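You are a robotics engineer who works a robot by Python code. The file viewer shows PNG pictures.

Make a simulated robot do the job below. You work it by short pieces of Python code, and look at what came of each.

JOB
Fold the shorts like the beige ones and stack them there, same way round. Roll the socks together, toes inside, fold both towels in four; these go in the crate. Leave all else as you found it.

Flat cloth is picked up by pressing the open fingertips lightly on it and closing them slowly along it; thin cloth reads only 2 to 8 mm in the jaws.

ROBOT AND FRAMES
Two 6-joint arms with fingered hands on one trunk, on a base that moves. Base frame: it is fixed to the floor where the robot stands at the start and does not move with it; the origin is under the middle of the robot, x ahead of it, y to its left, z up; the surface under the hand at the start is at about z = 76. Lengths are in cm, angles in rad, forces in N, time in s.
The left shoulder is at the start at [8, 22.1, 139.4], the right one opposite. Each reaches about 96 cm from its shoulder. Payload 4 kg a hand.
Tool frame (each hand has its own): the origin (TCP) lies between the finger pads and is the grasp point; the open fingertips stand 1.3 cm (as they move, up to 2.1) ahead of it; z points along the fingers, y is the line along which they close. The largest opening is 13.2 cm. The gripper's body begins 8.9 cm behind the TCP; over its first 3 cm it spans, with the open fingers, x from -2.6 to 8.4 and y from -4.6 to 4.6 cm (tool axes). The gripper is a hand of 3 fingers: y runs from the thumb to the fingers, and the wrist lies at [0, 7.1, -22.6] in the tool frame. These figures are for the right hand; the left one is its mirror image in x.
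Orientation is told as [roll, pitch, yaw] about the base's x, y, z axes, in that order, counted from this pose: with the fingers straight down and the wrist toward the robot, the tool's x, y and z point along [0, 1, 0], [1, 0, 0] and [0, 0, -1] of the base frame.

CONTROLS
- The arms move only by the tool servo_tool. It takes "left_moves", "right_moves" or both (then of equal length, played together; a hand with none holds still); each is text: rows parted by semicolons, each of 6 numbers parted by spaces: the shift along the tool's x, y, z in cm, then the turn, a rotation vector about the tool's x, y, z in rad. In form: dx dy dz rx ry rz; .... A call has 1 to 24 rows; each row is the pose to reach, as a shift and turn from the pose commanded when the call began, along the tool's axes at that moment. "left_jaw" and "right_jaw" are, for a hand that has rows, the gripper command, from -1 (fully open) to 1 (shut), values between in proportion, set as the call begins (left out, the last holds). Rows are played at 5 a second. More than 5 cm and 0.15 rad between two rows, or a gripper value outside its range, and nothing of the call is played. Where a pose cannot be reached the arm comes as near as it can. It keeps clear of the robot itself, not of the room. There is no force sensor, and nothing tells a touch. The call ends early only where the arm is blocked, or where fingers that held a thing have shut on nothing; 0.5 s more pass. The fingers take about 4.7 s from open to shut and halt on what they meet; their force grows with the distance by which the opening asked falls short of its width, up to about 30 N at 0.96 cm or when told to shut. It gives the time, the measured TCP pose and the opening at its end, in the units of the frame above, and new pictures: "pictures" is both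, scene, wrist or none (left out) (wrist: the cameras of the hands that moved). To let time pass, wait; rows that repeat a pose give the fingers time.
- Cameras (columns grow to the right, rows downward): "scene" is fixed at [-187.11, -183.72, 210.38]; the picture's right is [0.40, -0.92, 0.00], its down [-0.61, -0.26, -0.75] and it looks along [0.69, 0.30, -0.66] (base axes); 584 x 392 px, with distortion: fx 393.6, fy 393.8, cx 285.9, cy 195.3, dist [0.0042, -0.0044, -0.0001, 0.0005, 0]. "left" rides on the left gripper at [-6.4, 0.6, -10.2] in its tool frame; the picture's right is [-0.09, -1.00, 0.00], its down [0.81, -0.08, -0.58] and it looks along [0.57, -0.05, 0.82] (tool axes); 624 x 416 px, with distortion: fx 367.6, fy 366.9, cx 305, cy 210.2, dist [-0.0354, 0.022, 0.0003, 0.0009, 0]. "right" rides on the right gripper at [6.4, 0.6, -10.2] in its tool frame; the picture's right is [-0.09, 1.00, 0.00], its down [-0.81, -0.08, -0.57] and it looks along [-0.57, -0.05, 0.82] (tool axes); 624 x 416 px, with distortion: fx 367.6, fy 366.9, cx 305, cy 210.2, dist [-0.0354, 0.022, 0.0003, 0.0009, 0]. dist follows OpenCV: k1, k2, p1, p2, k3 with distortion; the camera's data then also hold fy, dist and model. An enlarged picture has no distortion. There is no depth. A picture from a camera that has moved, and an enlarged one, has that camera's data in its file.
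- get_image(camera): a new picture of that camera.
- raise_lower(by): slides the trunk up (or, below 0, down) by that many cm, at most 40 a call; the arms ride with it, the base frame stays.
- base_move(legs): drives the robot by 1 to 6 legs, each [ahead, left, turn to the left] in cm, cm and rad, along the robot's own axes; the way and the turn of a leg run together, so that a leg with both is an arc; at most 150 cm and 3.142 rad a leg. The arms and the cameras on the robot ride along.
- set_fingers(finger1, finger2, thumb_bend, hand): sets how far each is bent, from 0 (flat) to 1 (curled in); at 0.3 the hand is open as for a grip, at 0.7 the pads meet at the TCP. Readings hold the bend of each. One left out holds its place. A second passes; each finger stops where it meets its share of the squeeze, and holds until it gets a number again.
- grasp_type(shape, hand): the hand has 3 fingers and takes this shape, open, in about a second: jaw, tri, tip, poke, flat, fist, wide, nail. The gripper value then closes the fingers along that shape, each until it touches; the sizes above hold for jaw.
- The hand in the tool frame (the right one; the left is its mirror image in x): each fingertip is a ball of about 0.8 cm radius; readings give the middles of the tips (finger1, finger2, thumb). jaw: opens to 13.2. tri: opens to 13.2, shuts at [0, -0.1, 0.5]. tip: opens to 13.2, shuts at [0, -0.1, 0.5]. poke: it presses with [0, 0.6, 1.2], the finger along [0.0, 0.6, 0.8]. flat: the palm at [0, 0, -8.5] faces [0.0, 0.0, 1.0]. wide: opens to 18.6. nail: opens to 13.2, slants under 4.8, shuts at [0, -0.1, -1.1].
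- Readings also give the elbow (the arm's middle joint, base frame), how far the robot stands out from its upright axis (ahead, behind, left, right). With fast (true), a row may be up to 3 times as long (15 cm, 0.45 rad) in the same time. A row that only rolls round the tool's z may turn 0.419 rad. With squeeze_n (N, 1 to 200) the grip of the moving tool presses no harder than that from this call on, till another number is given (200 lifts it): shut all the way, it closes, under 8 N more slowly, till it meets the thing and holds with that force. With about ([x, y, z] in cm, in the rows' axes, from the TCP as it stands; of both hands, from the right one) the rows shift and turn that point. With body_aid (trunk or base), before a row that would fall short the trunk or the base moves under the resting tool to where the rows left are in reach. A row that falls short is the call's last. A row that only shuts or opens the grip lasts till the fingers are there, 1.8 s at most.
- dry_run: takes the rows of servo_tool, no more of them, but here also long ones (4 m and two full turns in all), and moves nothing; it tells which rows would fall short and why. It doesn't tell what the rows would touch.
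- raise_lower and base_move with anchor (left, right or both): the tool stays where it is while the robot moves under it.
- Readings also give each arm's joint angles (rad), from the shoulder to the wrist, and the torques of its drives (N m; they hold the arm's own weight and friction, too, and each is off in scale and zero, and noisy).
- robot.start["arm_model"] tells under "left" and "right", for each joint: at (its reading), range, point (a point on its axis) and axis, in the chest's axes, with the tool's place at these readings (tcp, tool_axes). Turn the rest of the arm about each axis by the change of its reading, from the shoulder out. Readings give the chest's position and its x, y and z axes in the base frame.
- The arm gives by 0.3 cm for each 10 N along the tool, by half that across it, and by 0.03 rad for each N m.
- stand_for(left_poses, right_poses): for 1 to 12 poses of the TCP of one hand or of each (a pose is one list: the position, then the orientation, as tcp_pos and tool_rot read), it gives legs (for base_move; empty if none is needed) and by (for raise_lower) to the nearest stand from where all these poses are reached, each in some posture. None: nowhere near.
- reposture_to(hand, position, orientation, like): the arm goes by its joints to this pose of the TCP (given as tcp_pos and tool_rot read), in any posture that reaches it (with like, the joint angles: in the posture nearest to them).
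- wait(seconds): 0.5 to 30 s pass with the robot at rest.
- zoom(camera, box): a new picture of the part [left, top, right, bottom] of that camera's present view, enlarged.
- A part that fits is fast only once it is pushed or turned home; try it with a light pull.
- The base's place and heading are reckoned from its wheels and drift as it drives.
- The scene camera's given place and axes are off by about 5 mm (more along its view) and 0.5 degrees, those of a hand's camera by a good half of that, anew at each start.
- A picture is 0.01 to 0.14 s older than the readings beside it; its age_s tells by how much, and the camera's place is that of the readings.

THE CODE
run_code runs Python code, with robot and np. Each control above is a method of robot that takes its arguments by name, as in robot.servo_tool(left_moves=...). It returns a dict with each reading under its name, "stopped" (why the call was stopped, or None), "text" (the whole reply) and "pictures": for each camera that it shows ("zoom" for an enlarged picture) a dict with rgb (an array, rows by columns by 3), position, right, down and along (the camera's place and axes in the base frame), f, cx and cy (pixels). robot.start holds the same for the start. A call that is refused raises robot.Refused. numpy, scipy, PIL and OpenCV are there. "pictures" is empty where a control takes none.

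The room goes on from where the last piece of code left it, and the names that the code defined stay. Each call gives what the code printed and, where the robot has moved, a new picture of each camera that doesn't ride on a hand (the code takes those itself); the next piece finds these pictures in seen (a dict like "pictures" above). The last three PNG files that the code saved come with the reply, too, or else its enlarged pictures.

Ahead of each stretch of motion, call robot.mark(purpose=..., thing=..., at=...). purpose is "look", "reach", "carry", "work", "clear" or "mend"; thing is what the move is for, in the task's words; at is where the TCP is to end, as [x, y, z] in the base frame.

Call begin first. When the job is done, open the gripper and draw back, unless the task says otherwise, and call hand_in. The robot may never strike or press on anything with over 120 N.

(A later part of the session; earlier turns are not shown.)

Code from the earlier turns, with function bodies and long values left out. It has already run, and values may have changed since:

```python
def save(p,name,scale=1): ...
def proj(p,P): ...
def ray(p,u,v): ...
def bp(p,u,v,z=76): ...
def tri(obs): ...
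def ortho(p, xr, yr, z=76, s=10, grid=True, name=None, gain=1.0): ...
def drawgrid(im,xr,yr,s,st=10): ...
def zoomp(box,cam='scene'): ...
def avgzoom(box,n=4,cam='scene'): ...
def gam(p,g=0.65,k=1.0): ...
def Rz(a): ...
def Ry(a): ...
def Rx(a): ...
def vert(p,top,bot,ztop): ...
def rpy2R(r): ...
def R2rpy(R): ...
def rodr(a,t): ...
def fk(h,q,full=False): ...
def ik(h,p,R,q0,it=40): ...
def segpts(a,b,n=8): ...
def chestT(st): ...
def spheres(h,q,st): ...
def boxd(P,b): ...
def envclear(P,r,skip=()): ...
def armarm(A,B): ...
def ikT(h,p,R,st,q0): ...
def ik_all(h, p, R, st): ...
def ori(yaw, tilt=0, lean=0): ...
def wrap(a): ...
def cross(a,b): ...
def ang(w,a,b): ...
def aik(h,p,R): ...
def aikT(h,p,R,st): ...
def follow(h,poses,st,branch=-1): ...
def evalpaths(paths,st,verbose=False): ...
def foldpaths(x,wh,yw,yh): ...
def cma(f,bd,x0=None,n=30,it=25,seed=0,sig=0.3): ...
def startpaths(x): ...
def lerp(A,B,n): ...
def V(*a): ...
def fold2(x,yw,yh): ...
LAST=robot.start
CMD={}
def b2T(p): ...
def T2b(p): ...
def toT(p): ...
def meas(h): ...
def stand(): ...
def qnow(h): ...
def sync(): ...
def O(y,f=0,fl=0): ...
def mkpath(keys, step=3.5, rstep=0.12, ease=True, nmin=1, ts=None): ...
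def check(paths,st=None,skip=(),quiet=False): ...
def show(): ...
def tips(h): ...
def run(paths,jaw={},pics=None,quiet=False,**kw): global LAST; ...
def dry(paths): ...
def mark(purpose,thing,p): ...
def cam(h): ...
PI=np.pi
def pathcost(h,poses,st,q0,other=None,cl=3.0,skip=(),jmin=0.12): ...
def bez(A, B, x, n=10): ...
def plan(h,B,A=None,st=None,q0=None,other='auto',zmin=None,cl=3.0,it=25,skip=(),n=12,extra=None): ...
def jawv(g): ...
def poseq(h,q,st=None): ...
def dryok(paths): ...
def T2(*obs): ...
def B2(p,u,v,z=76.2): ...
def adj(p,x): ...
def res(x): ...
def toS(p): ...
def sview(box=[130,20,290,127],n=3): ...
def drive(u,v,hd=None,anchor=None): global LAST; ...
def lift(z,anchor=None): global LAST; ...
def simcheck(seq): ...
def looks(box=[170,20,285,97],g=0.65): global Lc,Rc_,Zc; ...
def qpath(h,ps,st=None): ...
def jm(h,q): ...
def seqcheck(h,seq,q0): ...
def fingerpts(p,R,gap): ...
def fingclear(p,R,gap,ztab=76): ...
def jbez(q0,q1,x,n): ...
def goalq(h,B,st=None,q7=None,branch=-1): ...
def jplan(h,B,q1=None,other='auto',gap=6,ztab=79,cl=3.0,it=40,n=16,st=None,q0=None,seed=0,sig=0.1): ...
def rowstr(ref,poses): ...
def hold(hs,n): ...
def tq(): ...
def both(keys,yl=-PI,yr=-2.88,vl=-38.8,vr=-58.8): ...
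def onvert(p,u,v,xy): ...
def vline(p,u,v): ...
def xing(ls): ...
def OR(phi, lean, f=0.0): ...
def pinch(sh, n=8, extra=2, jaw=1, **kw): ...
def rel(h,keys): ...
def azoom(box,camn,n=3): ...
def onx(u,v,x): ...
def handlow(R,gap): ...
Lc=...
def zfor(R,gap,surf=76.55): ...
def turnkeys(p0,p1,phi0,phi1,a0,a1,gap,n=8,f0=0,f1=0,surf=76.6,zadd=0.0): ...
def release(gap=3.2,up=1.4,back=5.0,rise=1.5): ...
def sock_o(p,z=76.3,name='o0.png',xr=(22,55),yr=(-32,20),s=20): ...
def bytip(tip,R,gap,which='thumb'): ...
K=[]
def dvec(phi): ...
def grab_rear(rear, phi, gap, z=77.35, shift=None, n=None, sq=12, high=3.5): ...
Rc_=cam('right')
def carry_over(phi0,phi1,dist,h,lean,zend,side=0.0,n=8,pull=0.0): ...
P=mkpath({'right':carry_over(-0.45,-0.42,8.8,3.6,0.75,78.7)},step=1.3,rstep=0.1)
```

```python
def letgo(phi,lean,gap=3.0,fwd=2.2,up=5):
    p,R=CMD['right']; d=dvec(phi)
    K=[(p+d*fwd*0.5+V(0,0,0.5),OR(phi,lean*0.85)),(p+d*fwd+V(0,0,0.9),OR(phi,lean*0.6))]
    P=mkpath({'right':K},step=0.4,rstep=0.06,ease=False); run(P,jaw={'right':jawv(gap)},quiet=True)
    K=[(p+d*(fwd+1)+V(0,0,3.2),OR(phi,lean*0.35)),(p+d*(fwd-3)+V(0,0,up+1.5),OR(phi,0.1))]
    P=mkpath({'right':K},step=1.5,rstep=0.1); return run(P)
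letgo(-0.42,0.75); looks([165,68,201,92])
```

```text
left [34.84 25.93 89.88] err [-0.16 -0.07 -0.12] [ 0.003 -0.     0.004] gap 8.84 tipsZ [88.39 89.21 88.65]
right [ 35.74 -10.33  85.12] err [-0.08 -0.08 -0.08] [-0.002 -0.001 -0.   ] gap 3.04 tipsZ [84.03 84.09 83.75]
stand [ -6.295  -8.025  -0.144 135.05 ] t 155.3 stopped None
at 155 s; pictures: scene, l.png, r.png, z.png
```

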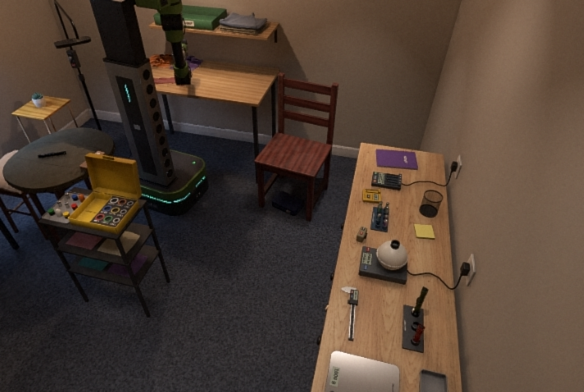

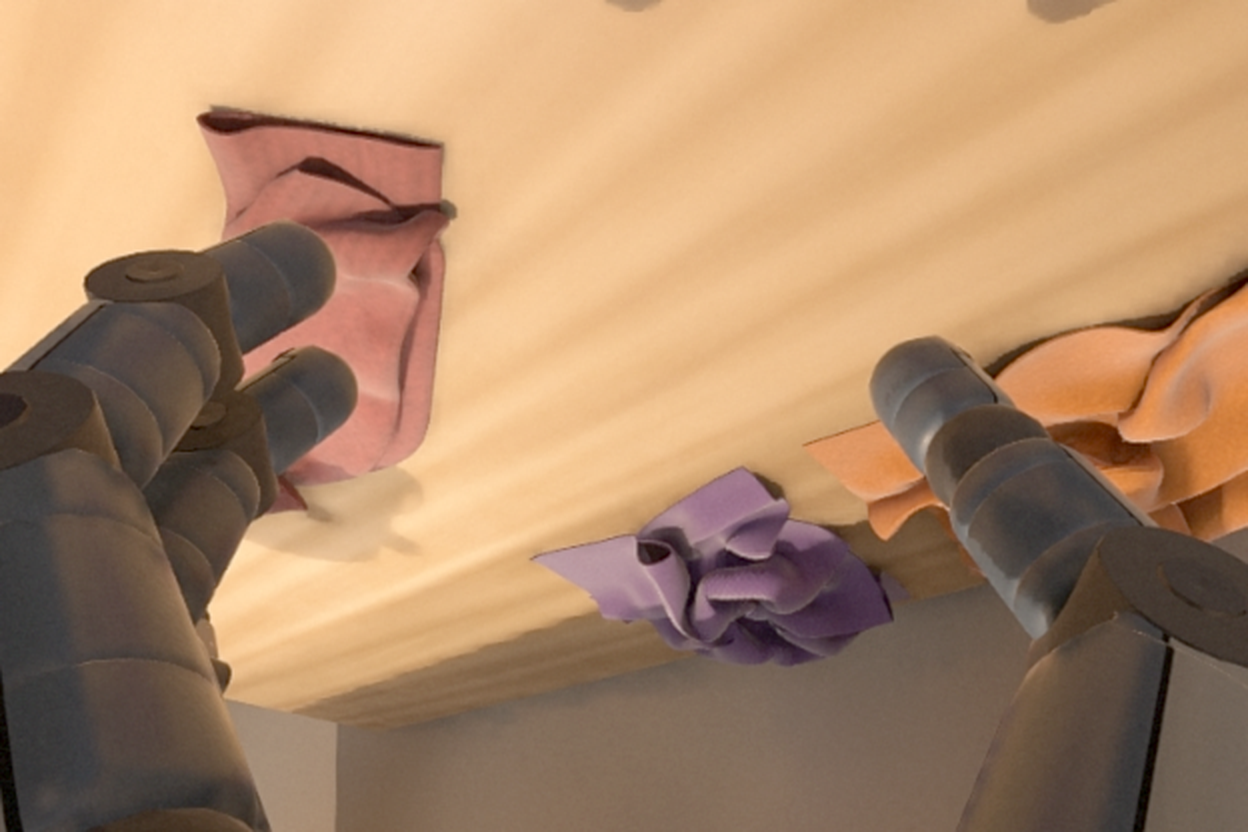

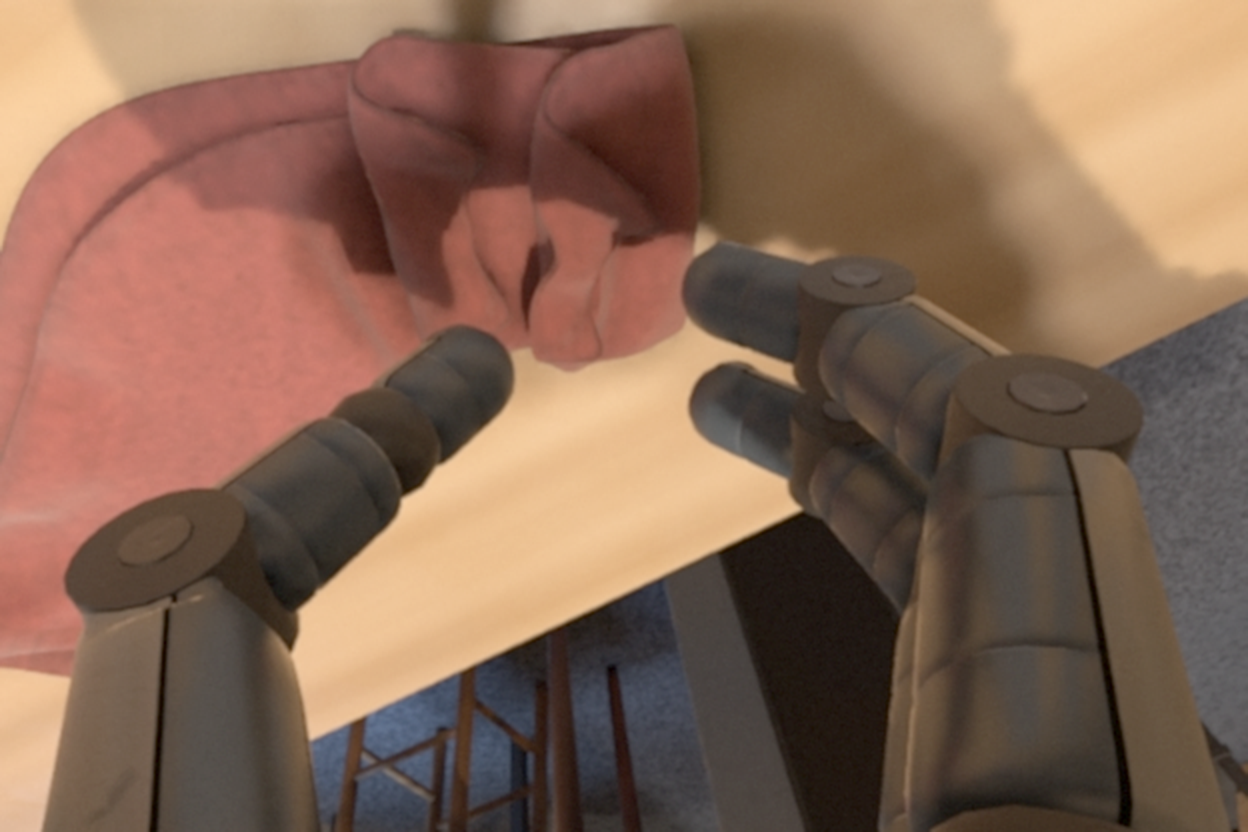

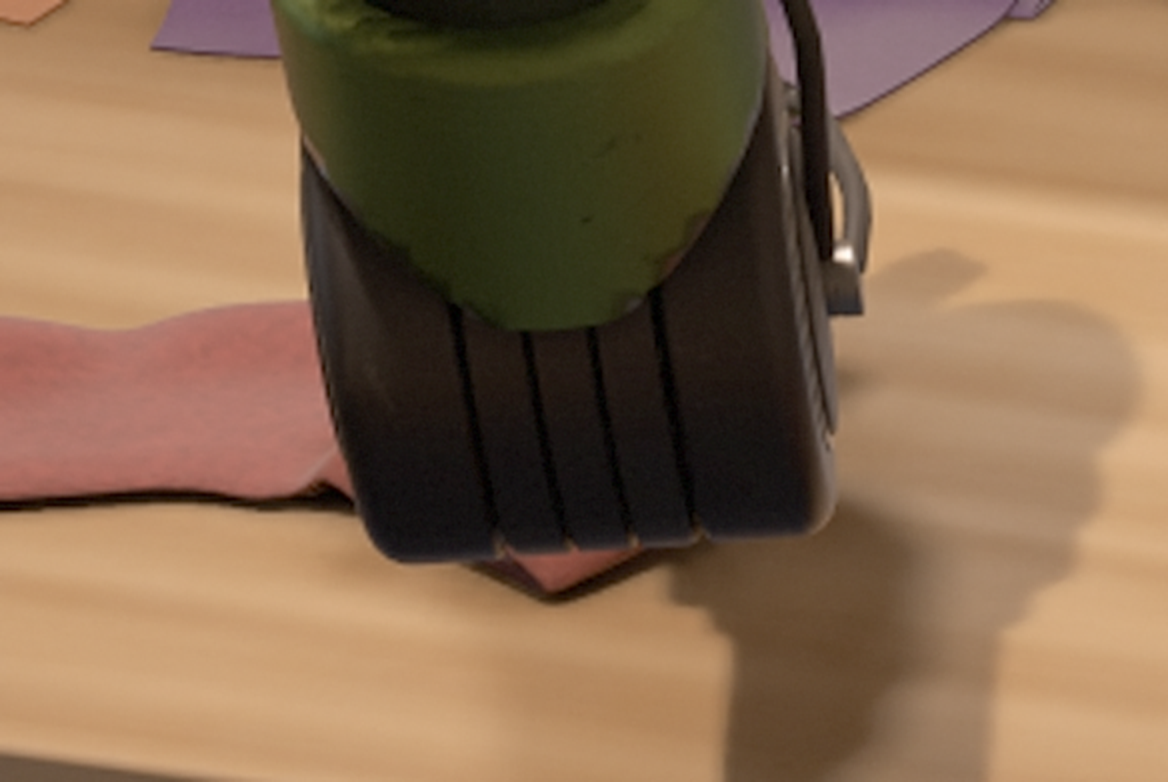

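```python
sock_o(Rc_,77.0)
print('rear',B2(Rc_,680,28,76.8),B2(Rc_,685,325,76.8),'lower front',B2(Rc_,532,160,78.3),'upper front',B2(Rc_,350,100,78),B2(Rc_,410,310,77.8))
print('heel outer',B2(Rc_,130,103,76.2),B2(Rc_,20,200,76.2),'cuff',B2(Lc,443,145,76.2),B2(Lc,197,118,76.5))
```

```text
rear [ 38.3 -14.6  76.8] [ 31.4 -11.4  76.8] lower front [ 37.9 -10.4  78.3] upper front [40.9 -7.7 78. ] [36.2 -5.6 77.8]
heel outer [43.3 -2.8 76.2] [43.1  1.1 76.2] cuff [33.8 17.8 76.2] [27.4 13.1 76.5]
at 155 s; pictures: o0.png
```

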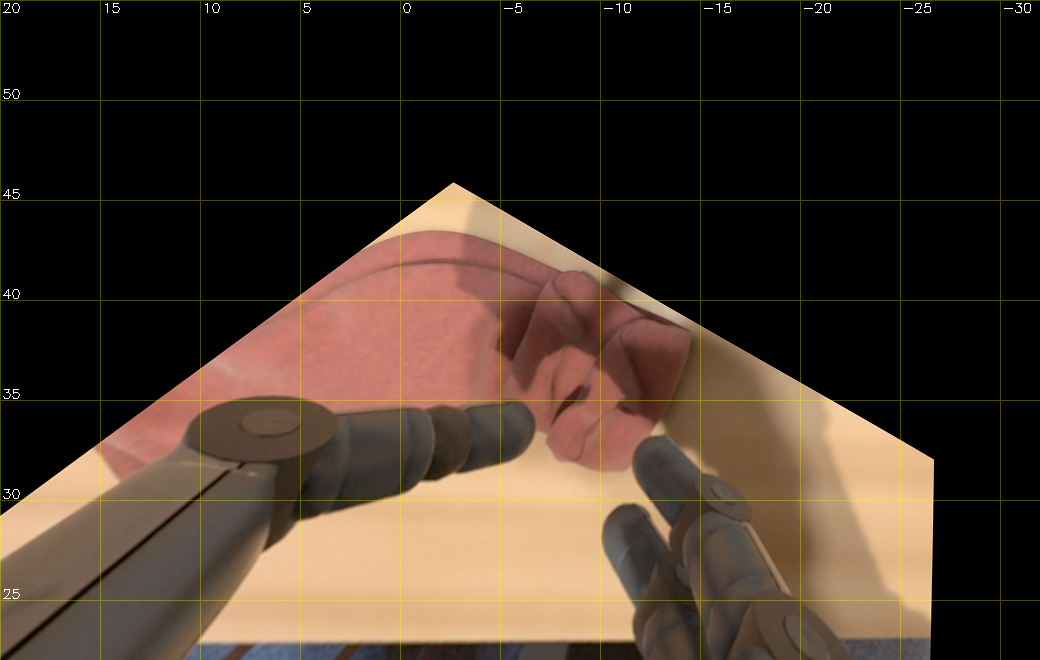

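```python
def grab_rear(rear,phi,gap,lean=-0.2,shut=1.2,sq=10,high=3.5,press=0.15,endgap=0.2):
    R=OR(phi,lean); d=dvec(phi)
    c=bytip(V(rear[0],rear[1],76.2+0.8-press),R,gap,'fingers')
    P=mkpath({'right':[(c+V(0,0,high),R),(c,R)]},step=1.3,rstep=0.1); check(P)
    if not dryok(P): return False
    run(P,jaw={'right':jawv(gap)},quiet=True)
    s=(gap-shut)/2; n=int((gap-shut)*1.8+2)
    e=c+d*s*np.cos(lean)+V(0,0,s*np.sin(lean))
    P={'right':lerp(CMD['right'],(e,R),n+1)[1:]}; P['right']+=[P['right'][-1]]
    return run(P,jaw={'right':jawv(endgap)},squeeze_n=sq)
mark('work','socks',V(38.5,-2,79.5)); grab_rear((34.5,-13.9),-0.43,3.6); print(LAST['right_fingertips']); Rc_=cam('right'); save(gam(Rc_),'r.png',2)
```

```text
n 6 {'right': "jm 0.55@0 env (9.0, ('table', 18))@5 dq 0.12 qend [-0.42, -0.13, 1.84, 0.72, -1.15, 2.17]"} armarm 25.1@0
left [34.84 25.91 89.88] err [-0.16 -0.09 -0.12] [ 0.003 -0.     0.004] gap 8.84 tipsZ [88.39 89.21 88.65]
right [ 35.94 -10.76  77.66] err [-0.05 -0.11  0.05] [-0.002 -0.002  0.   ] gap 0.0 tipsZ [75.98 76.13 76.7 ]
stand [ -6.337  -8.029  -0.144 135.05 ] t 159.2 stopped None
[[1.19, 0.78, 0.74], [-1.13, 0.87, 0.57], [-0.05, -1.44, 0.45]]
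at 160 s; pictures: scene, r.png
```

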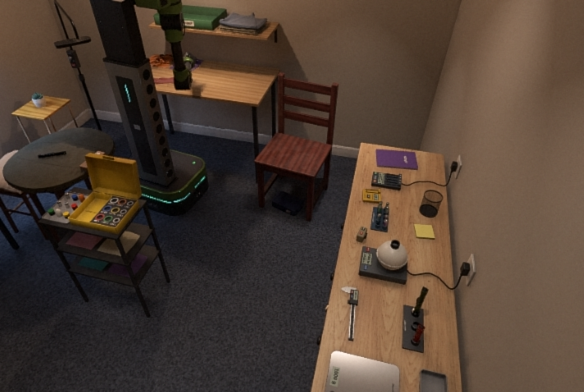

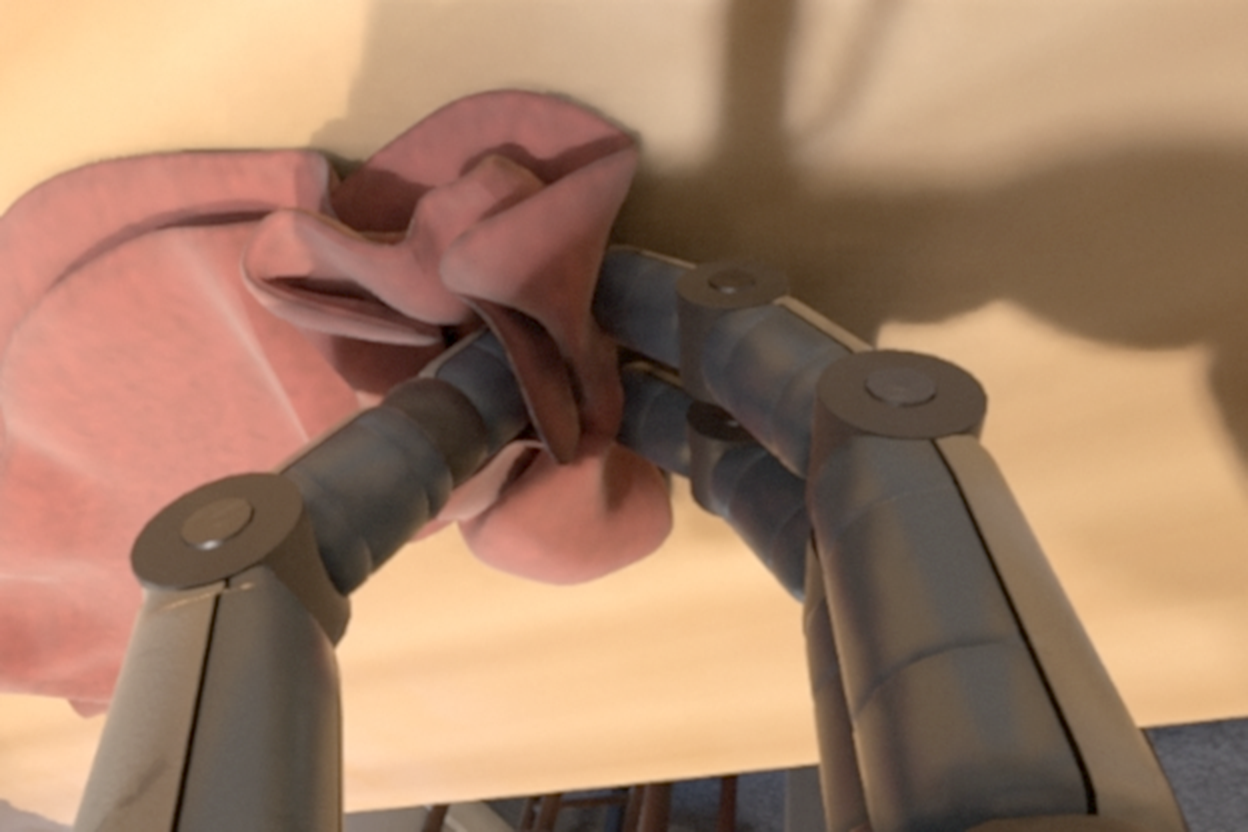

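```python
def carry_over(phi0,phi1,dist,h,lean0,lean,zend,side=0.0,n=8,f=0.0):
    p0=CMD['right'][0]; K=[]
    for s in np.linspace(0,1,n+1)[1:]:
        a=PI*s; phi=phi0+(phi1-phi0)*s; x=dist*(1-np.cos(a))/2
        q=p0+(dvec(phi0)*x if s<=0.5 else dvec(phi0)*dist/2+dvec(phi1)*(x-dist/2))+V(side*s,0,0)
        q[2]=p0[2]+(zend-p0[2])*s+h*np.sin(a); K.append((q,OR(phi,lean0+(lean-lean0)*s,f*s)))
    return K
P=mkpath({'right':carry_over(-0.43,0.0,9.3,3.6,-0.2,0.9,79.8)},step=1.3,rstep=0.1); check(P)
if dryok(P):
    run(P); looks([160,66,196,90])
```

```text
n 13 {'right': "jm 0.33@8 env (7.2, ('table', 18))@12 dq 0.12 qend [-0.97, 0.6, 0.88, -0.13, -1.63, 2.4]"} armarm 9.1@12
left [34.86 25.96 89.86] err [-0.14 -0.04 -0.14] [ 0.003 -0.     0.004] gap 8.84 tipsZ [88.37 89.19 88.63]
right [37.89 -1.77 79.66] err [-0.04  0.01 -0.14] [-0.002 -0.001  0.001] gap 0.0 tipsZ [78.87 79.04 77.64]
stand [ -6.227  -7.904  -0.144 135.05 ] t 163.2 stopped None
at 163 s; pictures: scene, l.png, r.png, z.png
```

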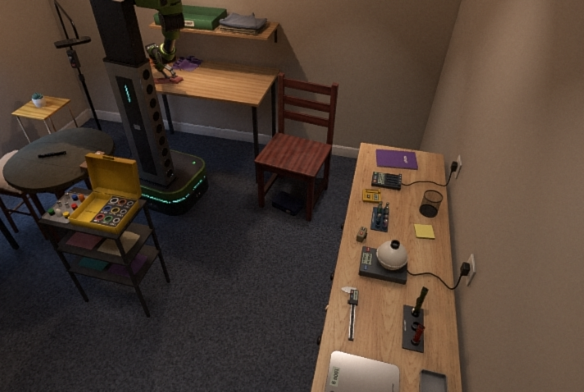

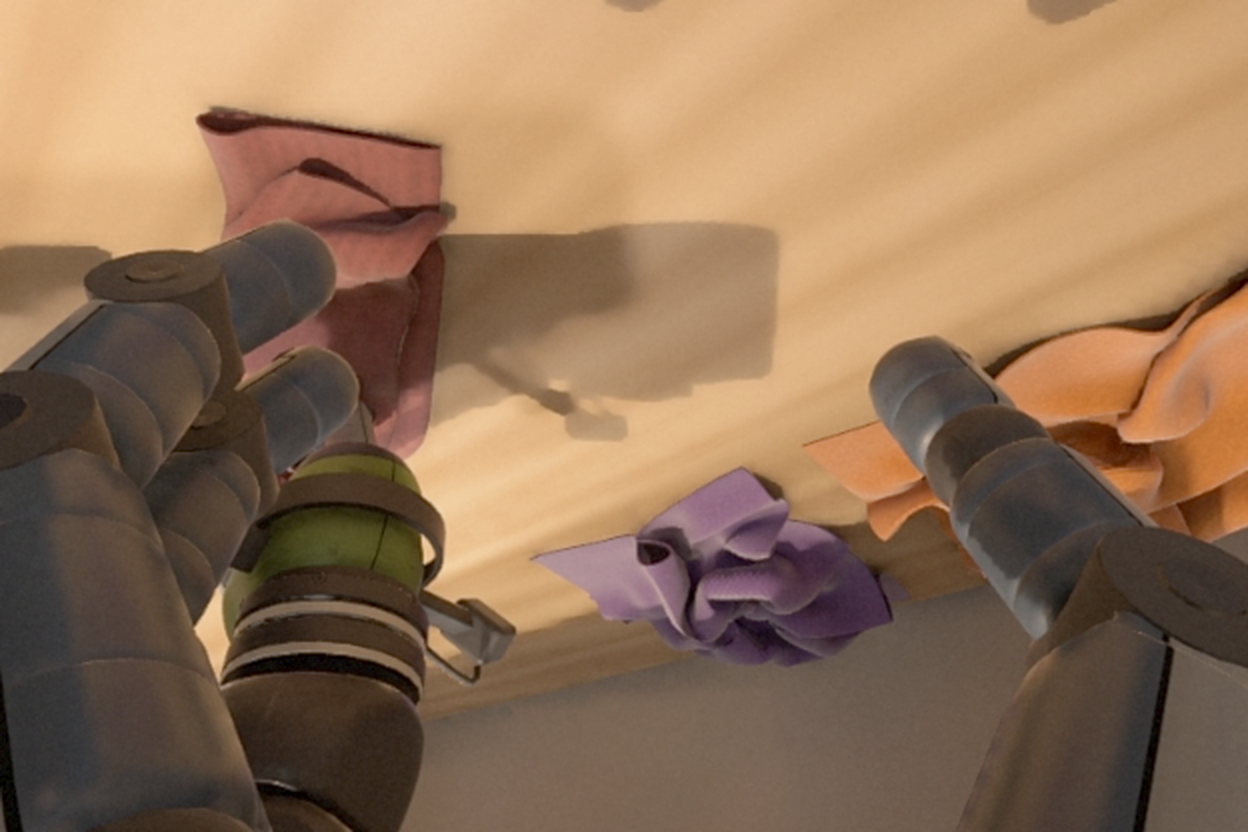

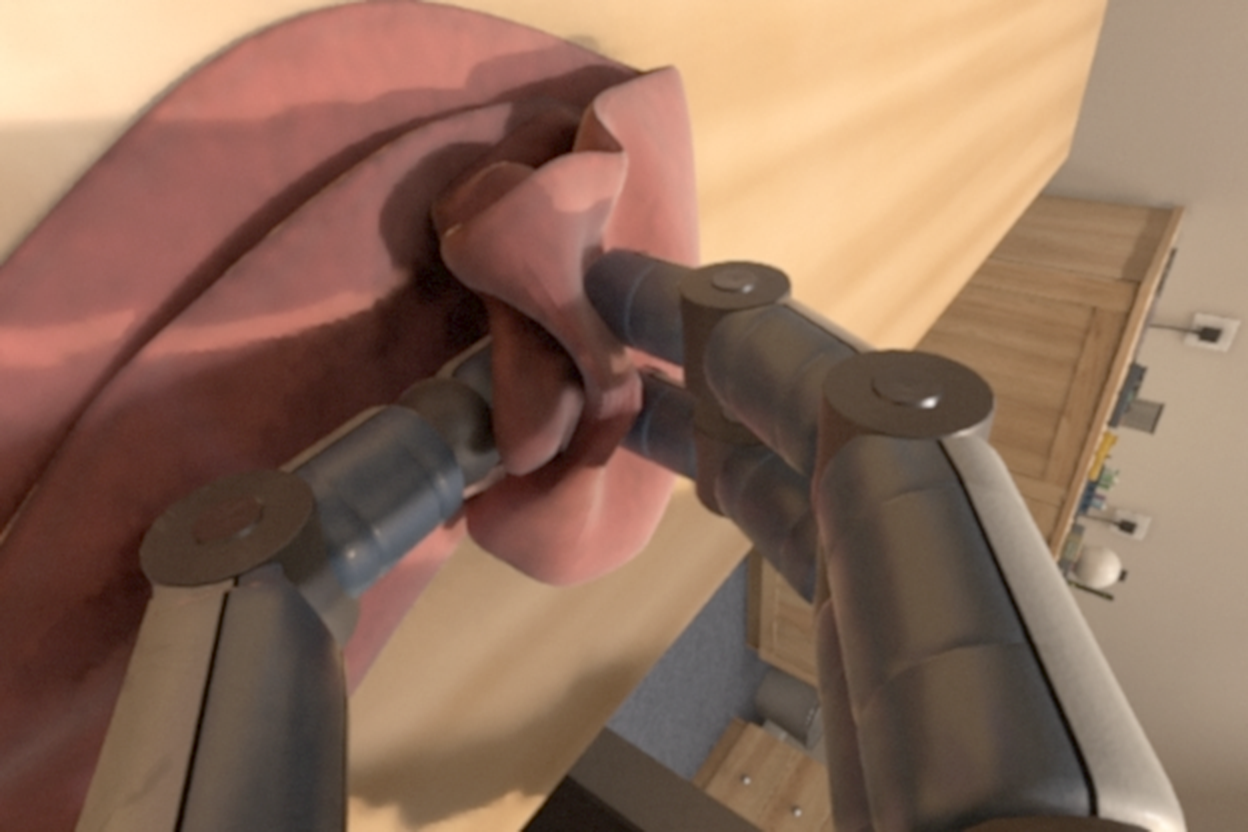

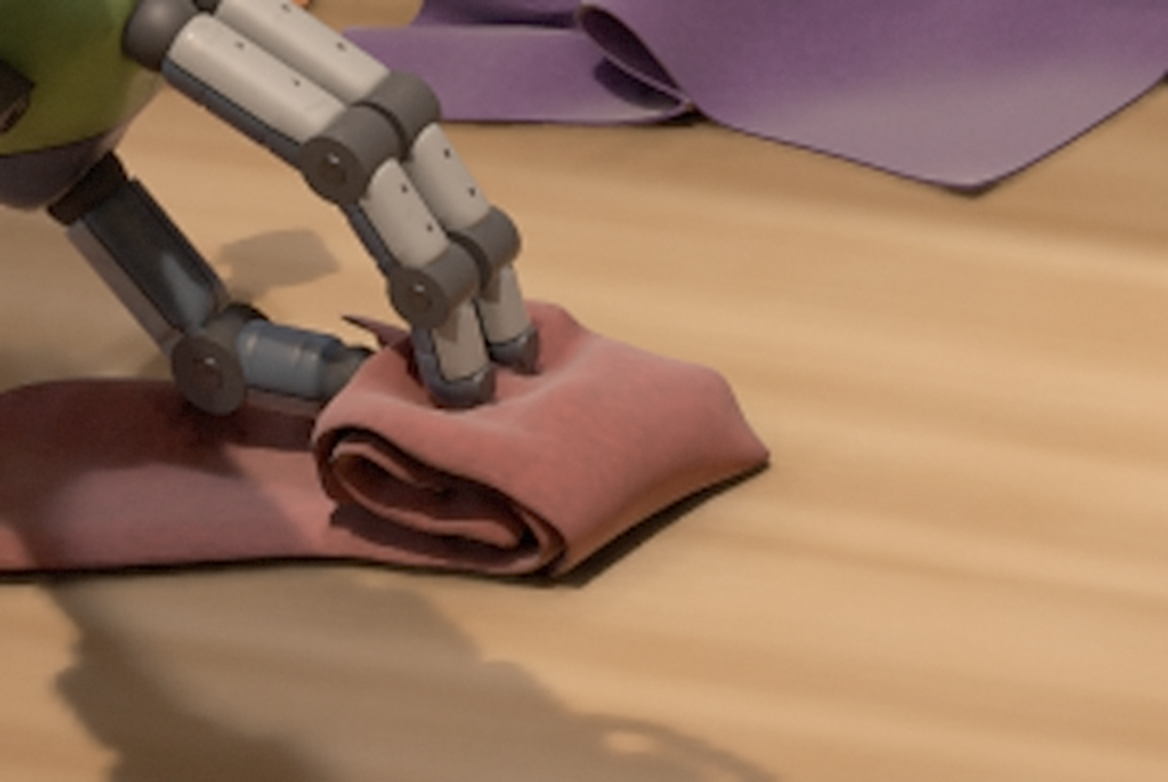

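```python
letgo(0.0,0.9,gap=3.2,fwd=1.8); looks([160,66,196,90]); sock_o(Rc_,77.5,'l.png')
```

```text
left [34.86 25.95 89.86] err [-0.14 -0.05 -0.14] [ 0.003 -0.     0.005] gap 8.84 tipsZ [88.37 89.19 88.63]
right [37.89 -3.   86.15] err [-0.04 -0.03 -0.15] [-0.001 -0.002  0.004] gap 3.3 tipsZ [85.1  85.08 84.63]
stand [ -6.242  -8.003  -0.144 135.05 ] t 166.5 stopped None
at 166 s; pictures: scene, r.png, z.png, l.png
```

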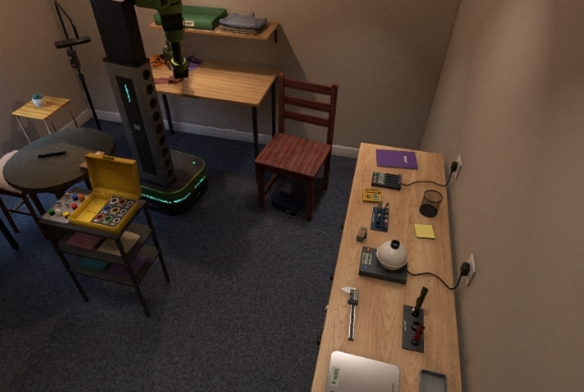

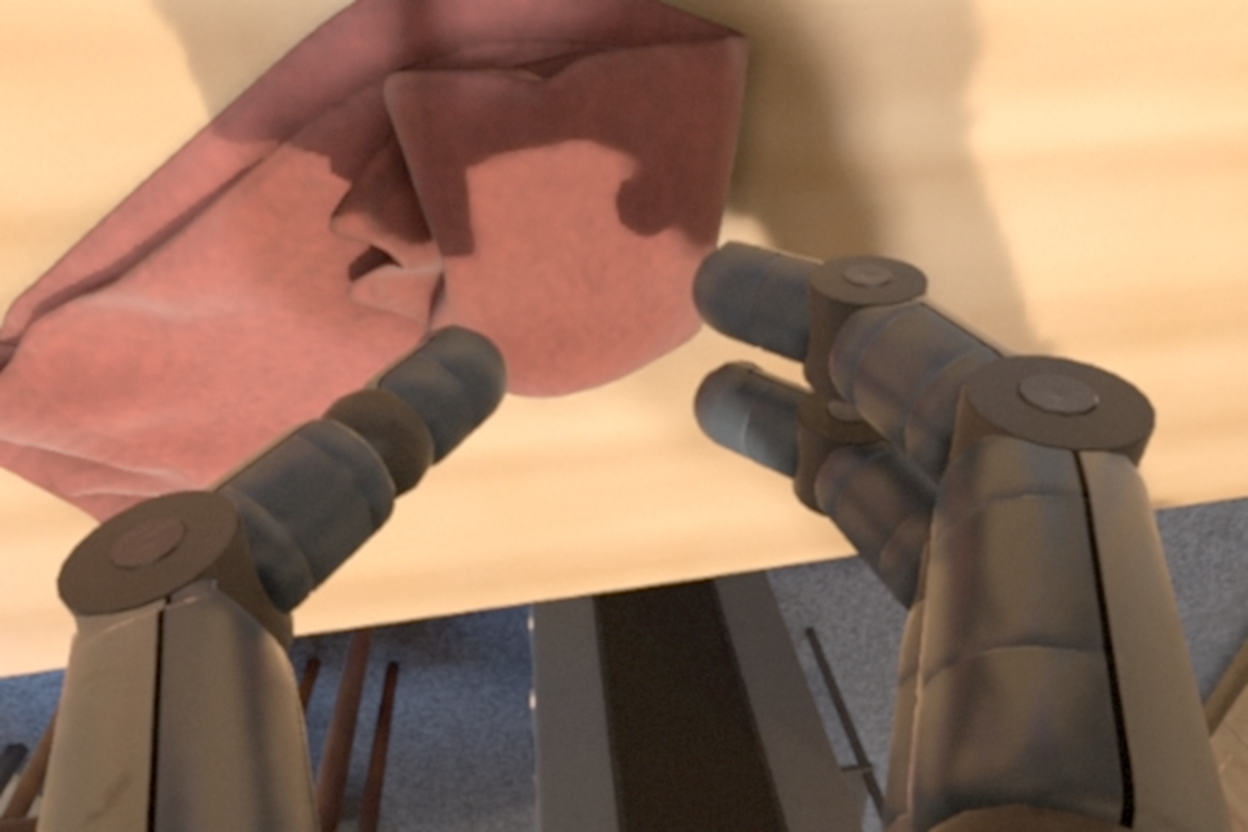

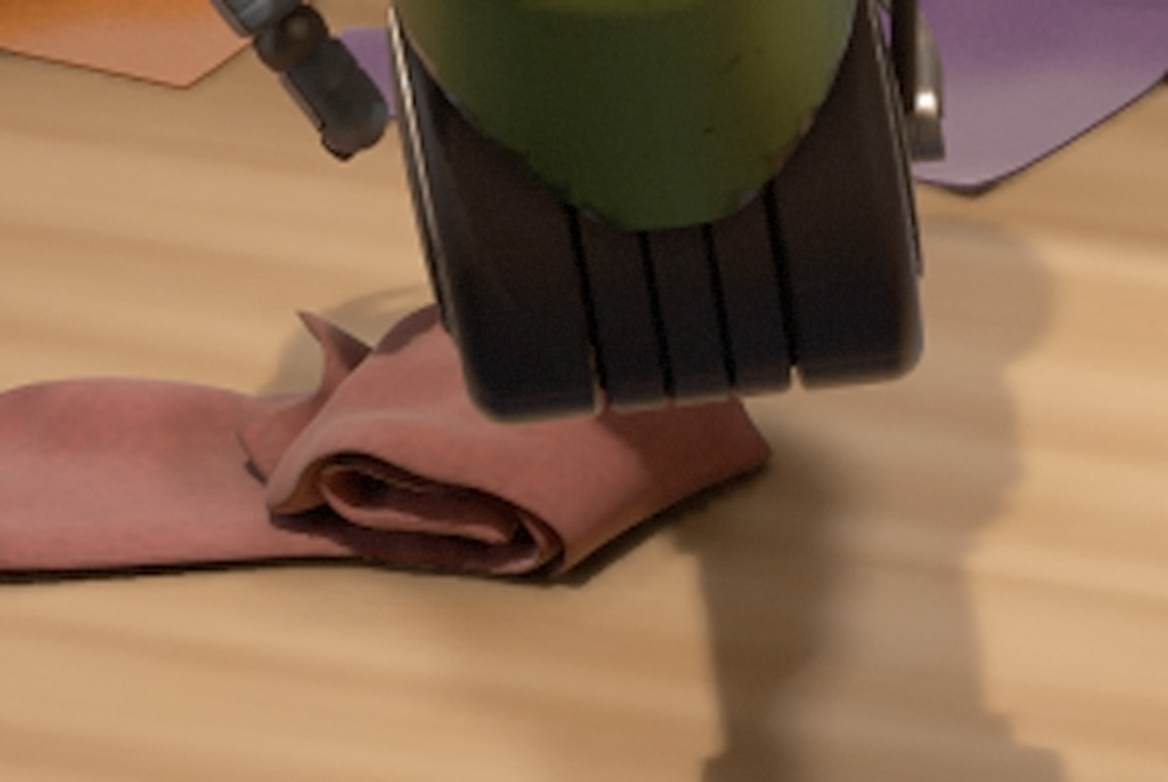

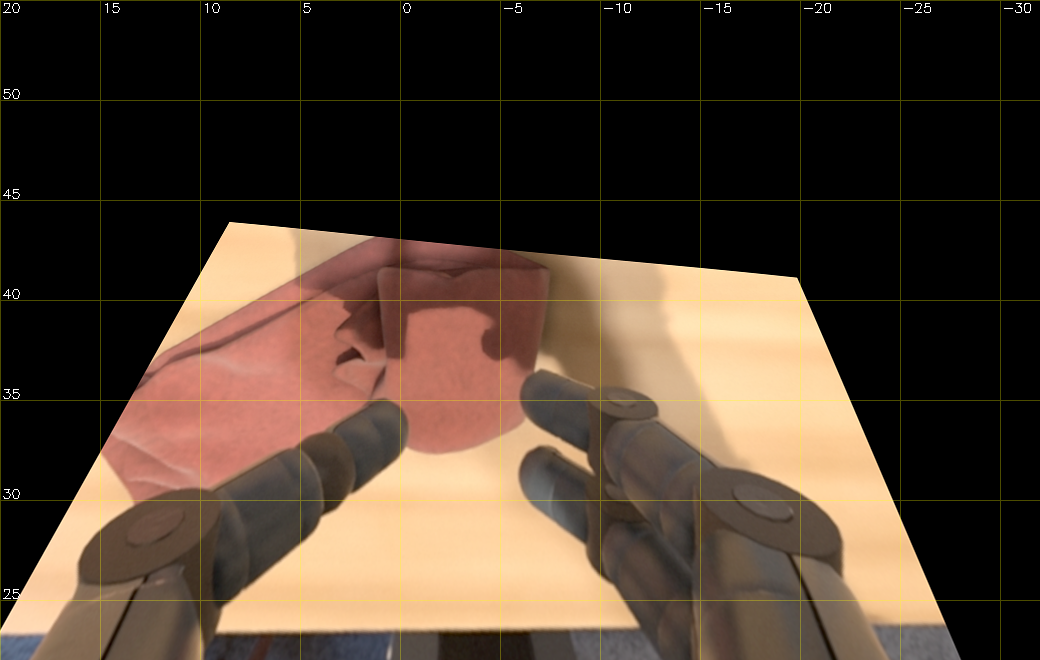

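```python
print('front',B2(Rc_,388,80,77.6),B2(Rc_,442,265,77.6),T2((Rc_,332,218),(Zc,302,313)),'near front',B2(Zc,270,510,77.2),'top',[B2(Zc,380,430,z) for z in(78.5,79,79.5)])
R=OR(0.0,-0.06); c=bytip(V(37.4,1.6,77.25+0.8),R,3.4,'thumb')
P=mkpath({'right':[(c+V(0,0,3.5),R),(c,R)]},step=1.3); check(P)
if dryok(P):
    mark('mend','socks',c); run(P,jaw={'right':jawv(3.4)})
    pinch({'right':1.3},n=6,extra=1,jaw=jawv(0.2),squeeze_n=10); print(LAST['right_fingertips']); looks([160,66,196,90])
```

```text
front [41.5  1.  77.6] [36.9  0.7 77.6] (array([39.09,  2.58, 79.5 ]), [0.02, 0.02]) near front [33.6  1.1 77.2] top [array([35.7, -0.9, 78.5]), array([34.8, -1.5, 79. ]), array([33.9, -2.1, 79.5])]
n 7 {'right': "jm 0.42@0 env (8.6, ('shelf', 14))@0 dq 0.06 qend [-0.65, 0.17, 1.56, 0.66, -1.35, 2.06]"} armarm 20.7@2
left [34.83 25.93 89.86] err [-0.17 -0.07 -0.14] [ 0.003 -0.     0.005] gap 8.84 tipsZ [88.37 89.19 88.63]
right [37.37 -1.02 78.46] err [-0.03 -0.05  0.14] [-0.006 -0.004  0.004] gap 3.54 tipsZ [77.04 77.02 77.41]
stand [ -6.342  -7.998  -0.144 135.06 ] t 168.4 stopped None
left [34.85 25.94 89.87] err [-0.15 -0.06 -0.13] [ 0.003 -0.     0.005] gap 8.84 tipsZ [88.38 89.2  88.64]
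right [37.44 -2.3  78.48] err [ 0.04 -0.04  0.16] [-0.002 -0.005  0.002] gap 0.0 tipsZ [77.06 77.03 77.15]
stand [ -6.322  -8.001  -0.144 135.05 ] t 170.5 stopped None
[[1.15, 0.98, 0.57], [-1.22, 0.63, 0.61], [0.0, -1.0, 0.59]]
at 172 s; pictures: scene, l.png, r.png, z.png
```

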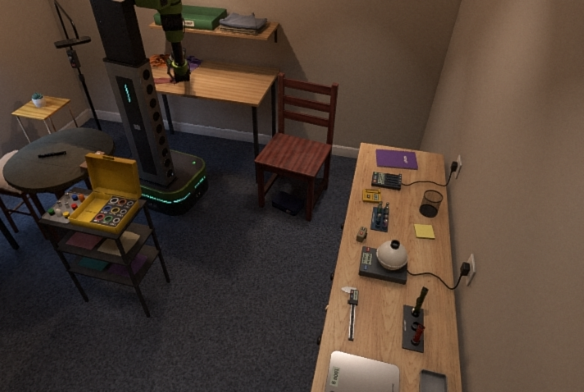

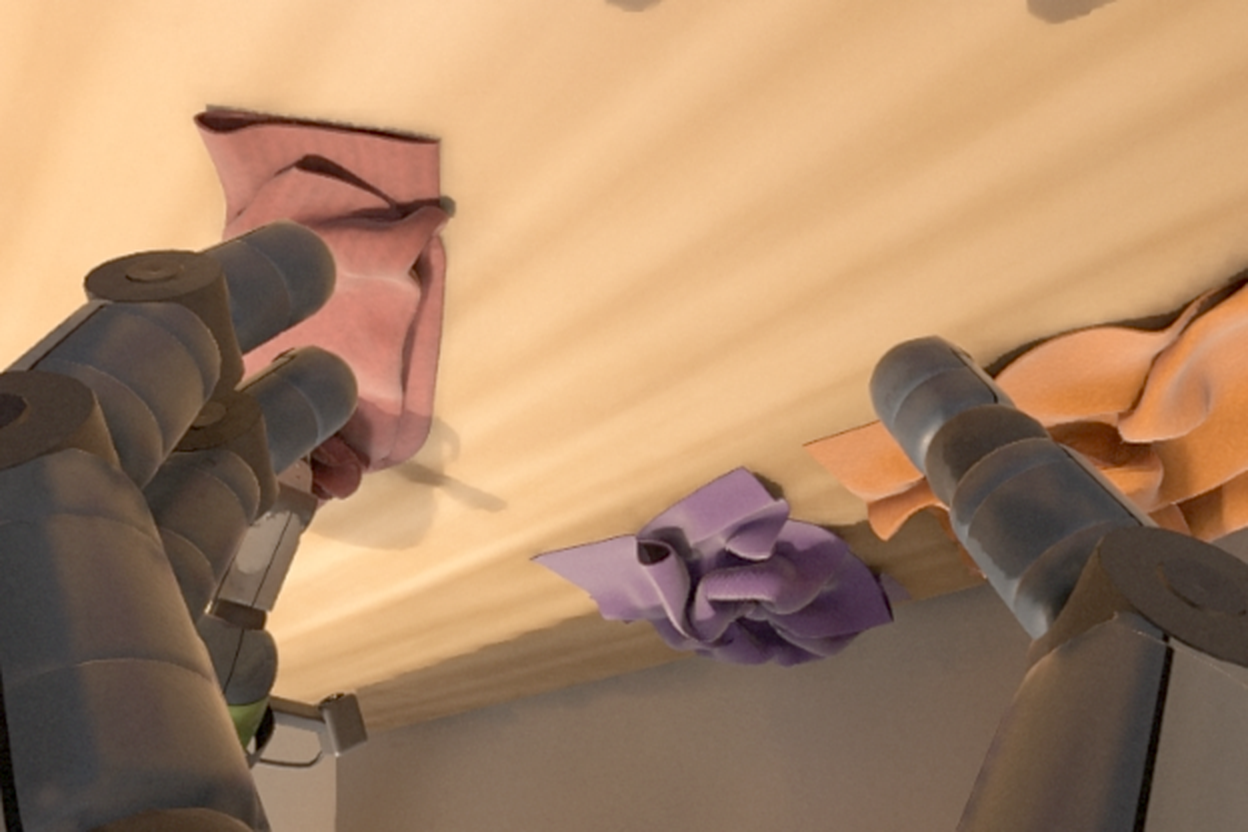

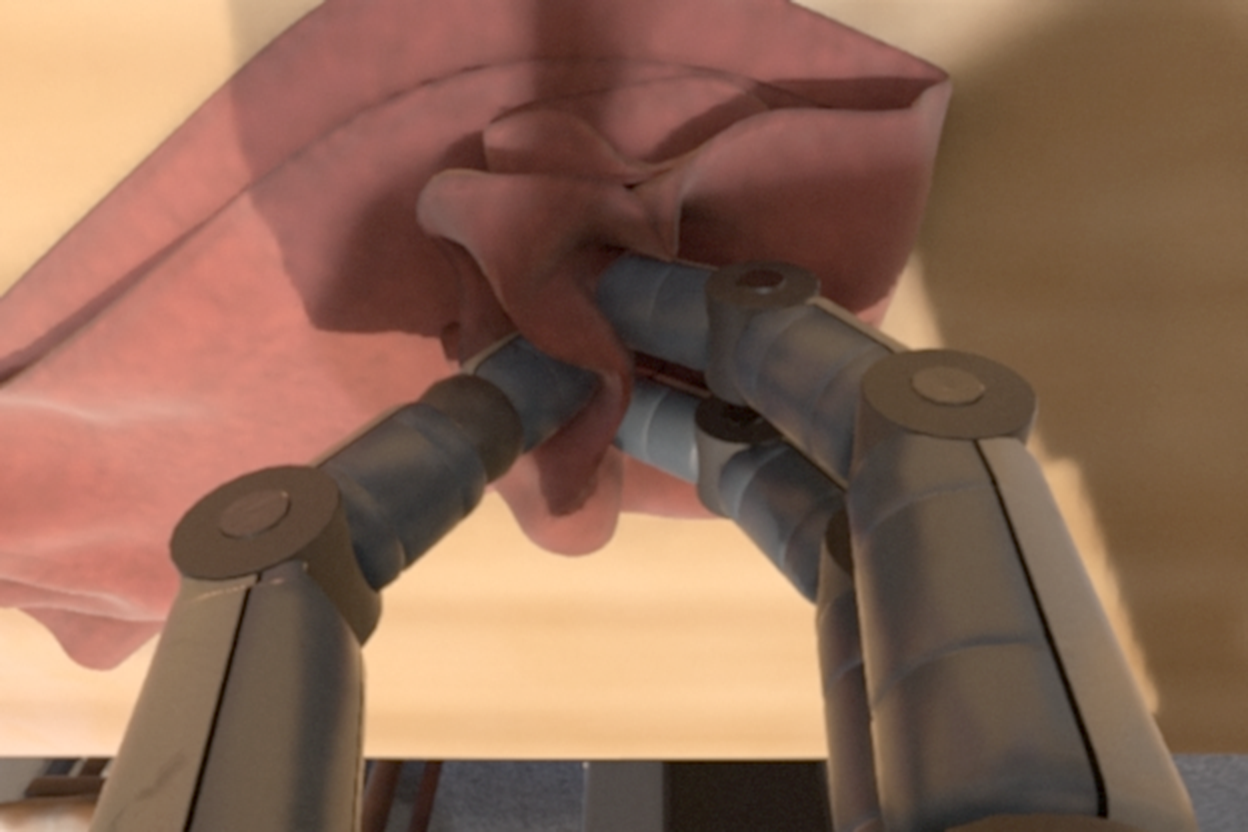

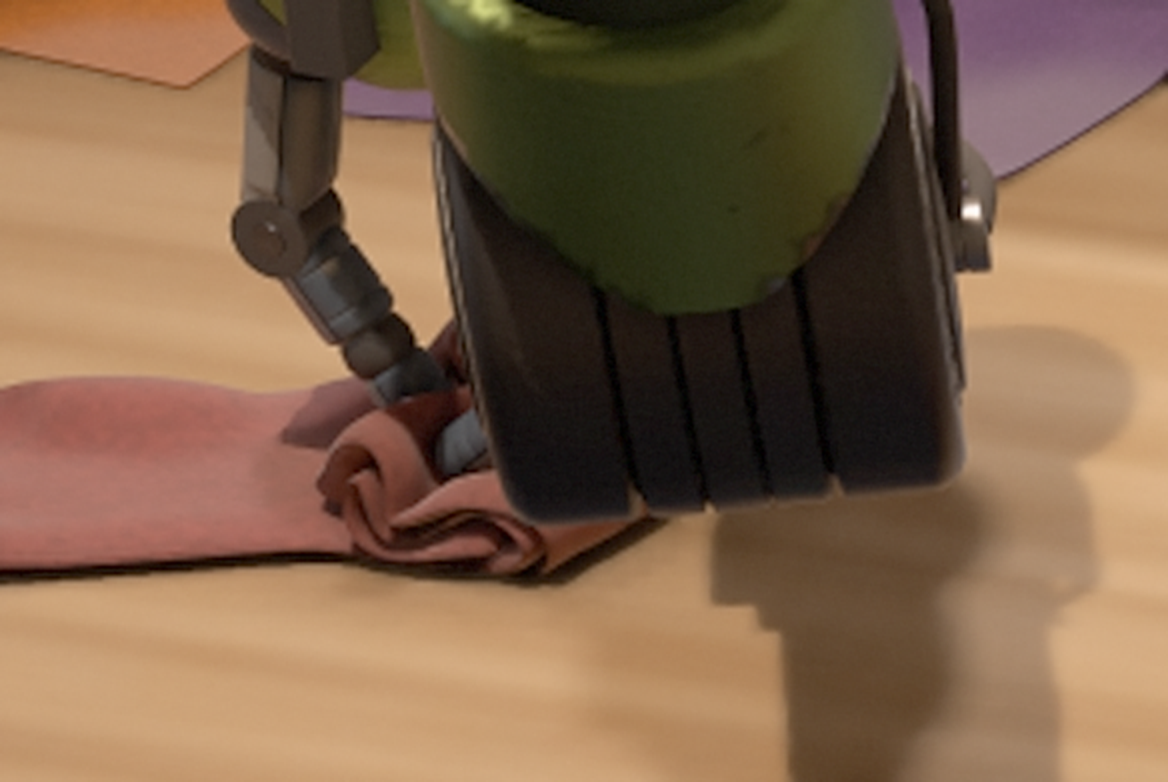

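```python
import time
show()
looks([160,66,196,90])
```

```text
left [34.85 25.94 89.87] err [-0.15 -0.06 -0.13] [ 0.003 -0.     0.005] gap 8.84 tipsZ [88.38 89.2  88.64]
right [37.44 -2.3  78.48] err [ 0.04 -0.04  0.16] [-0.002 -0.005  0.002] gap 0.0 tipsZ [77.06 77.03 77.15]
stand [ -6.322  -8.001  -0.144 135.05 ] t 170.5 stopped None
at 172 s; pictures: l.png, r.png, z.png
```

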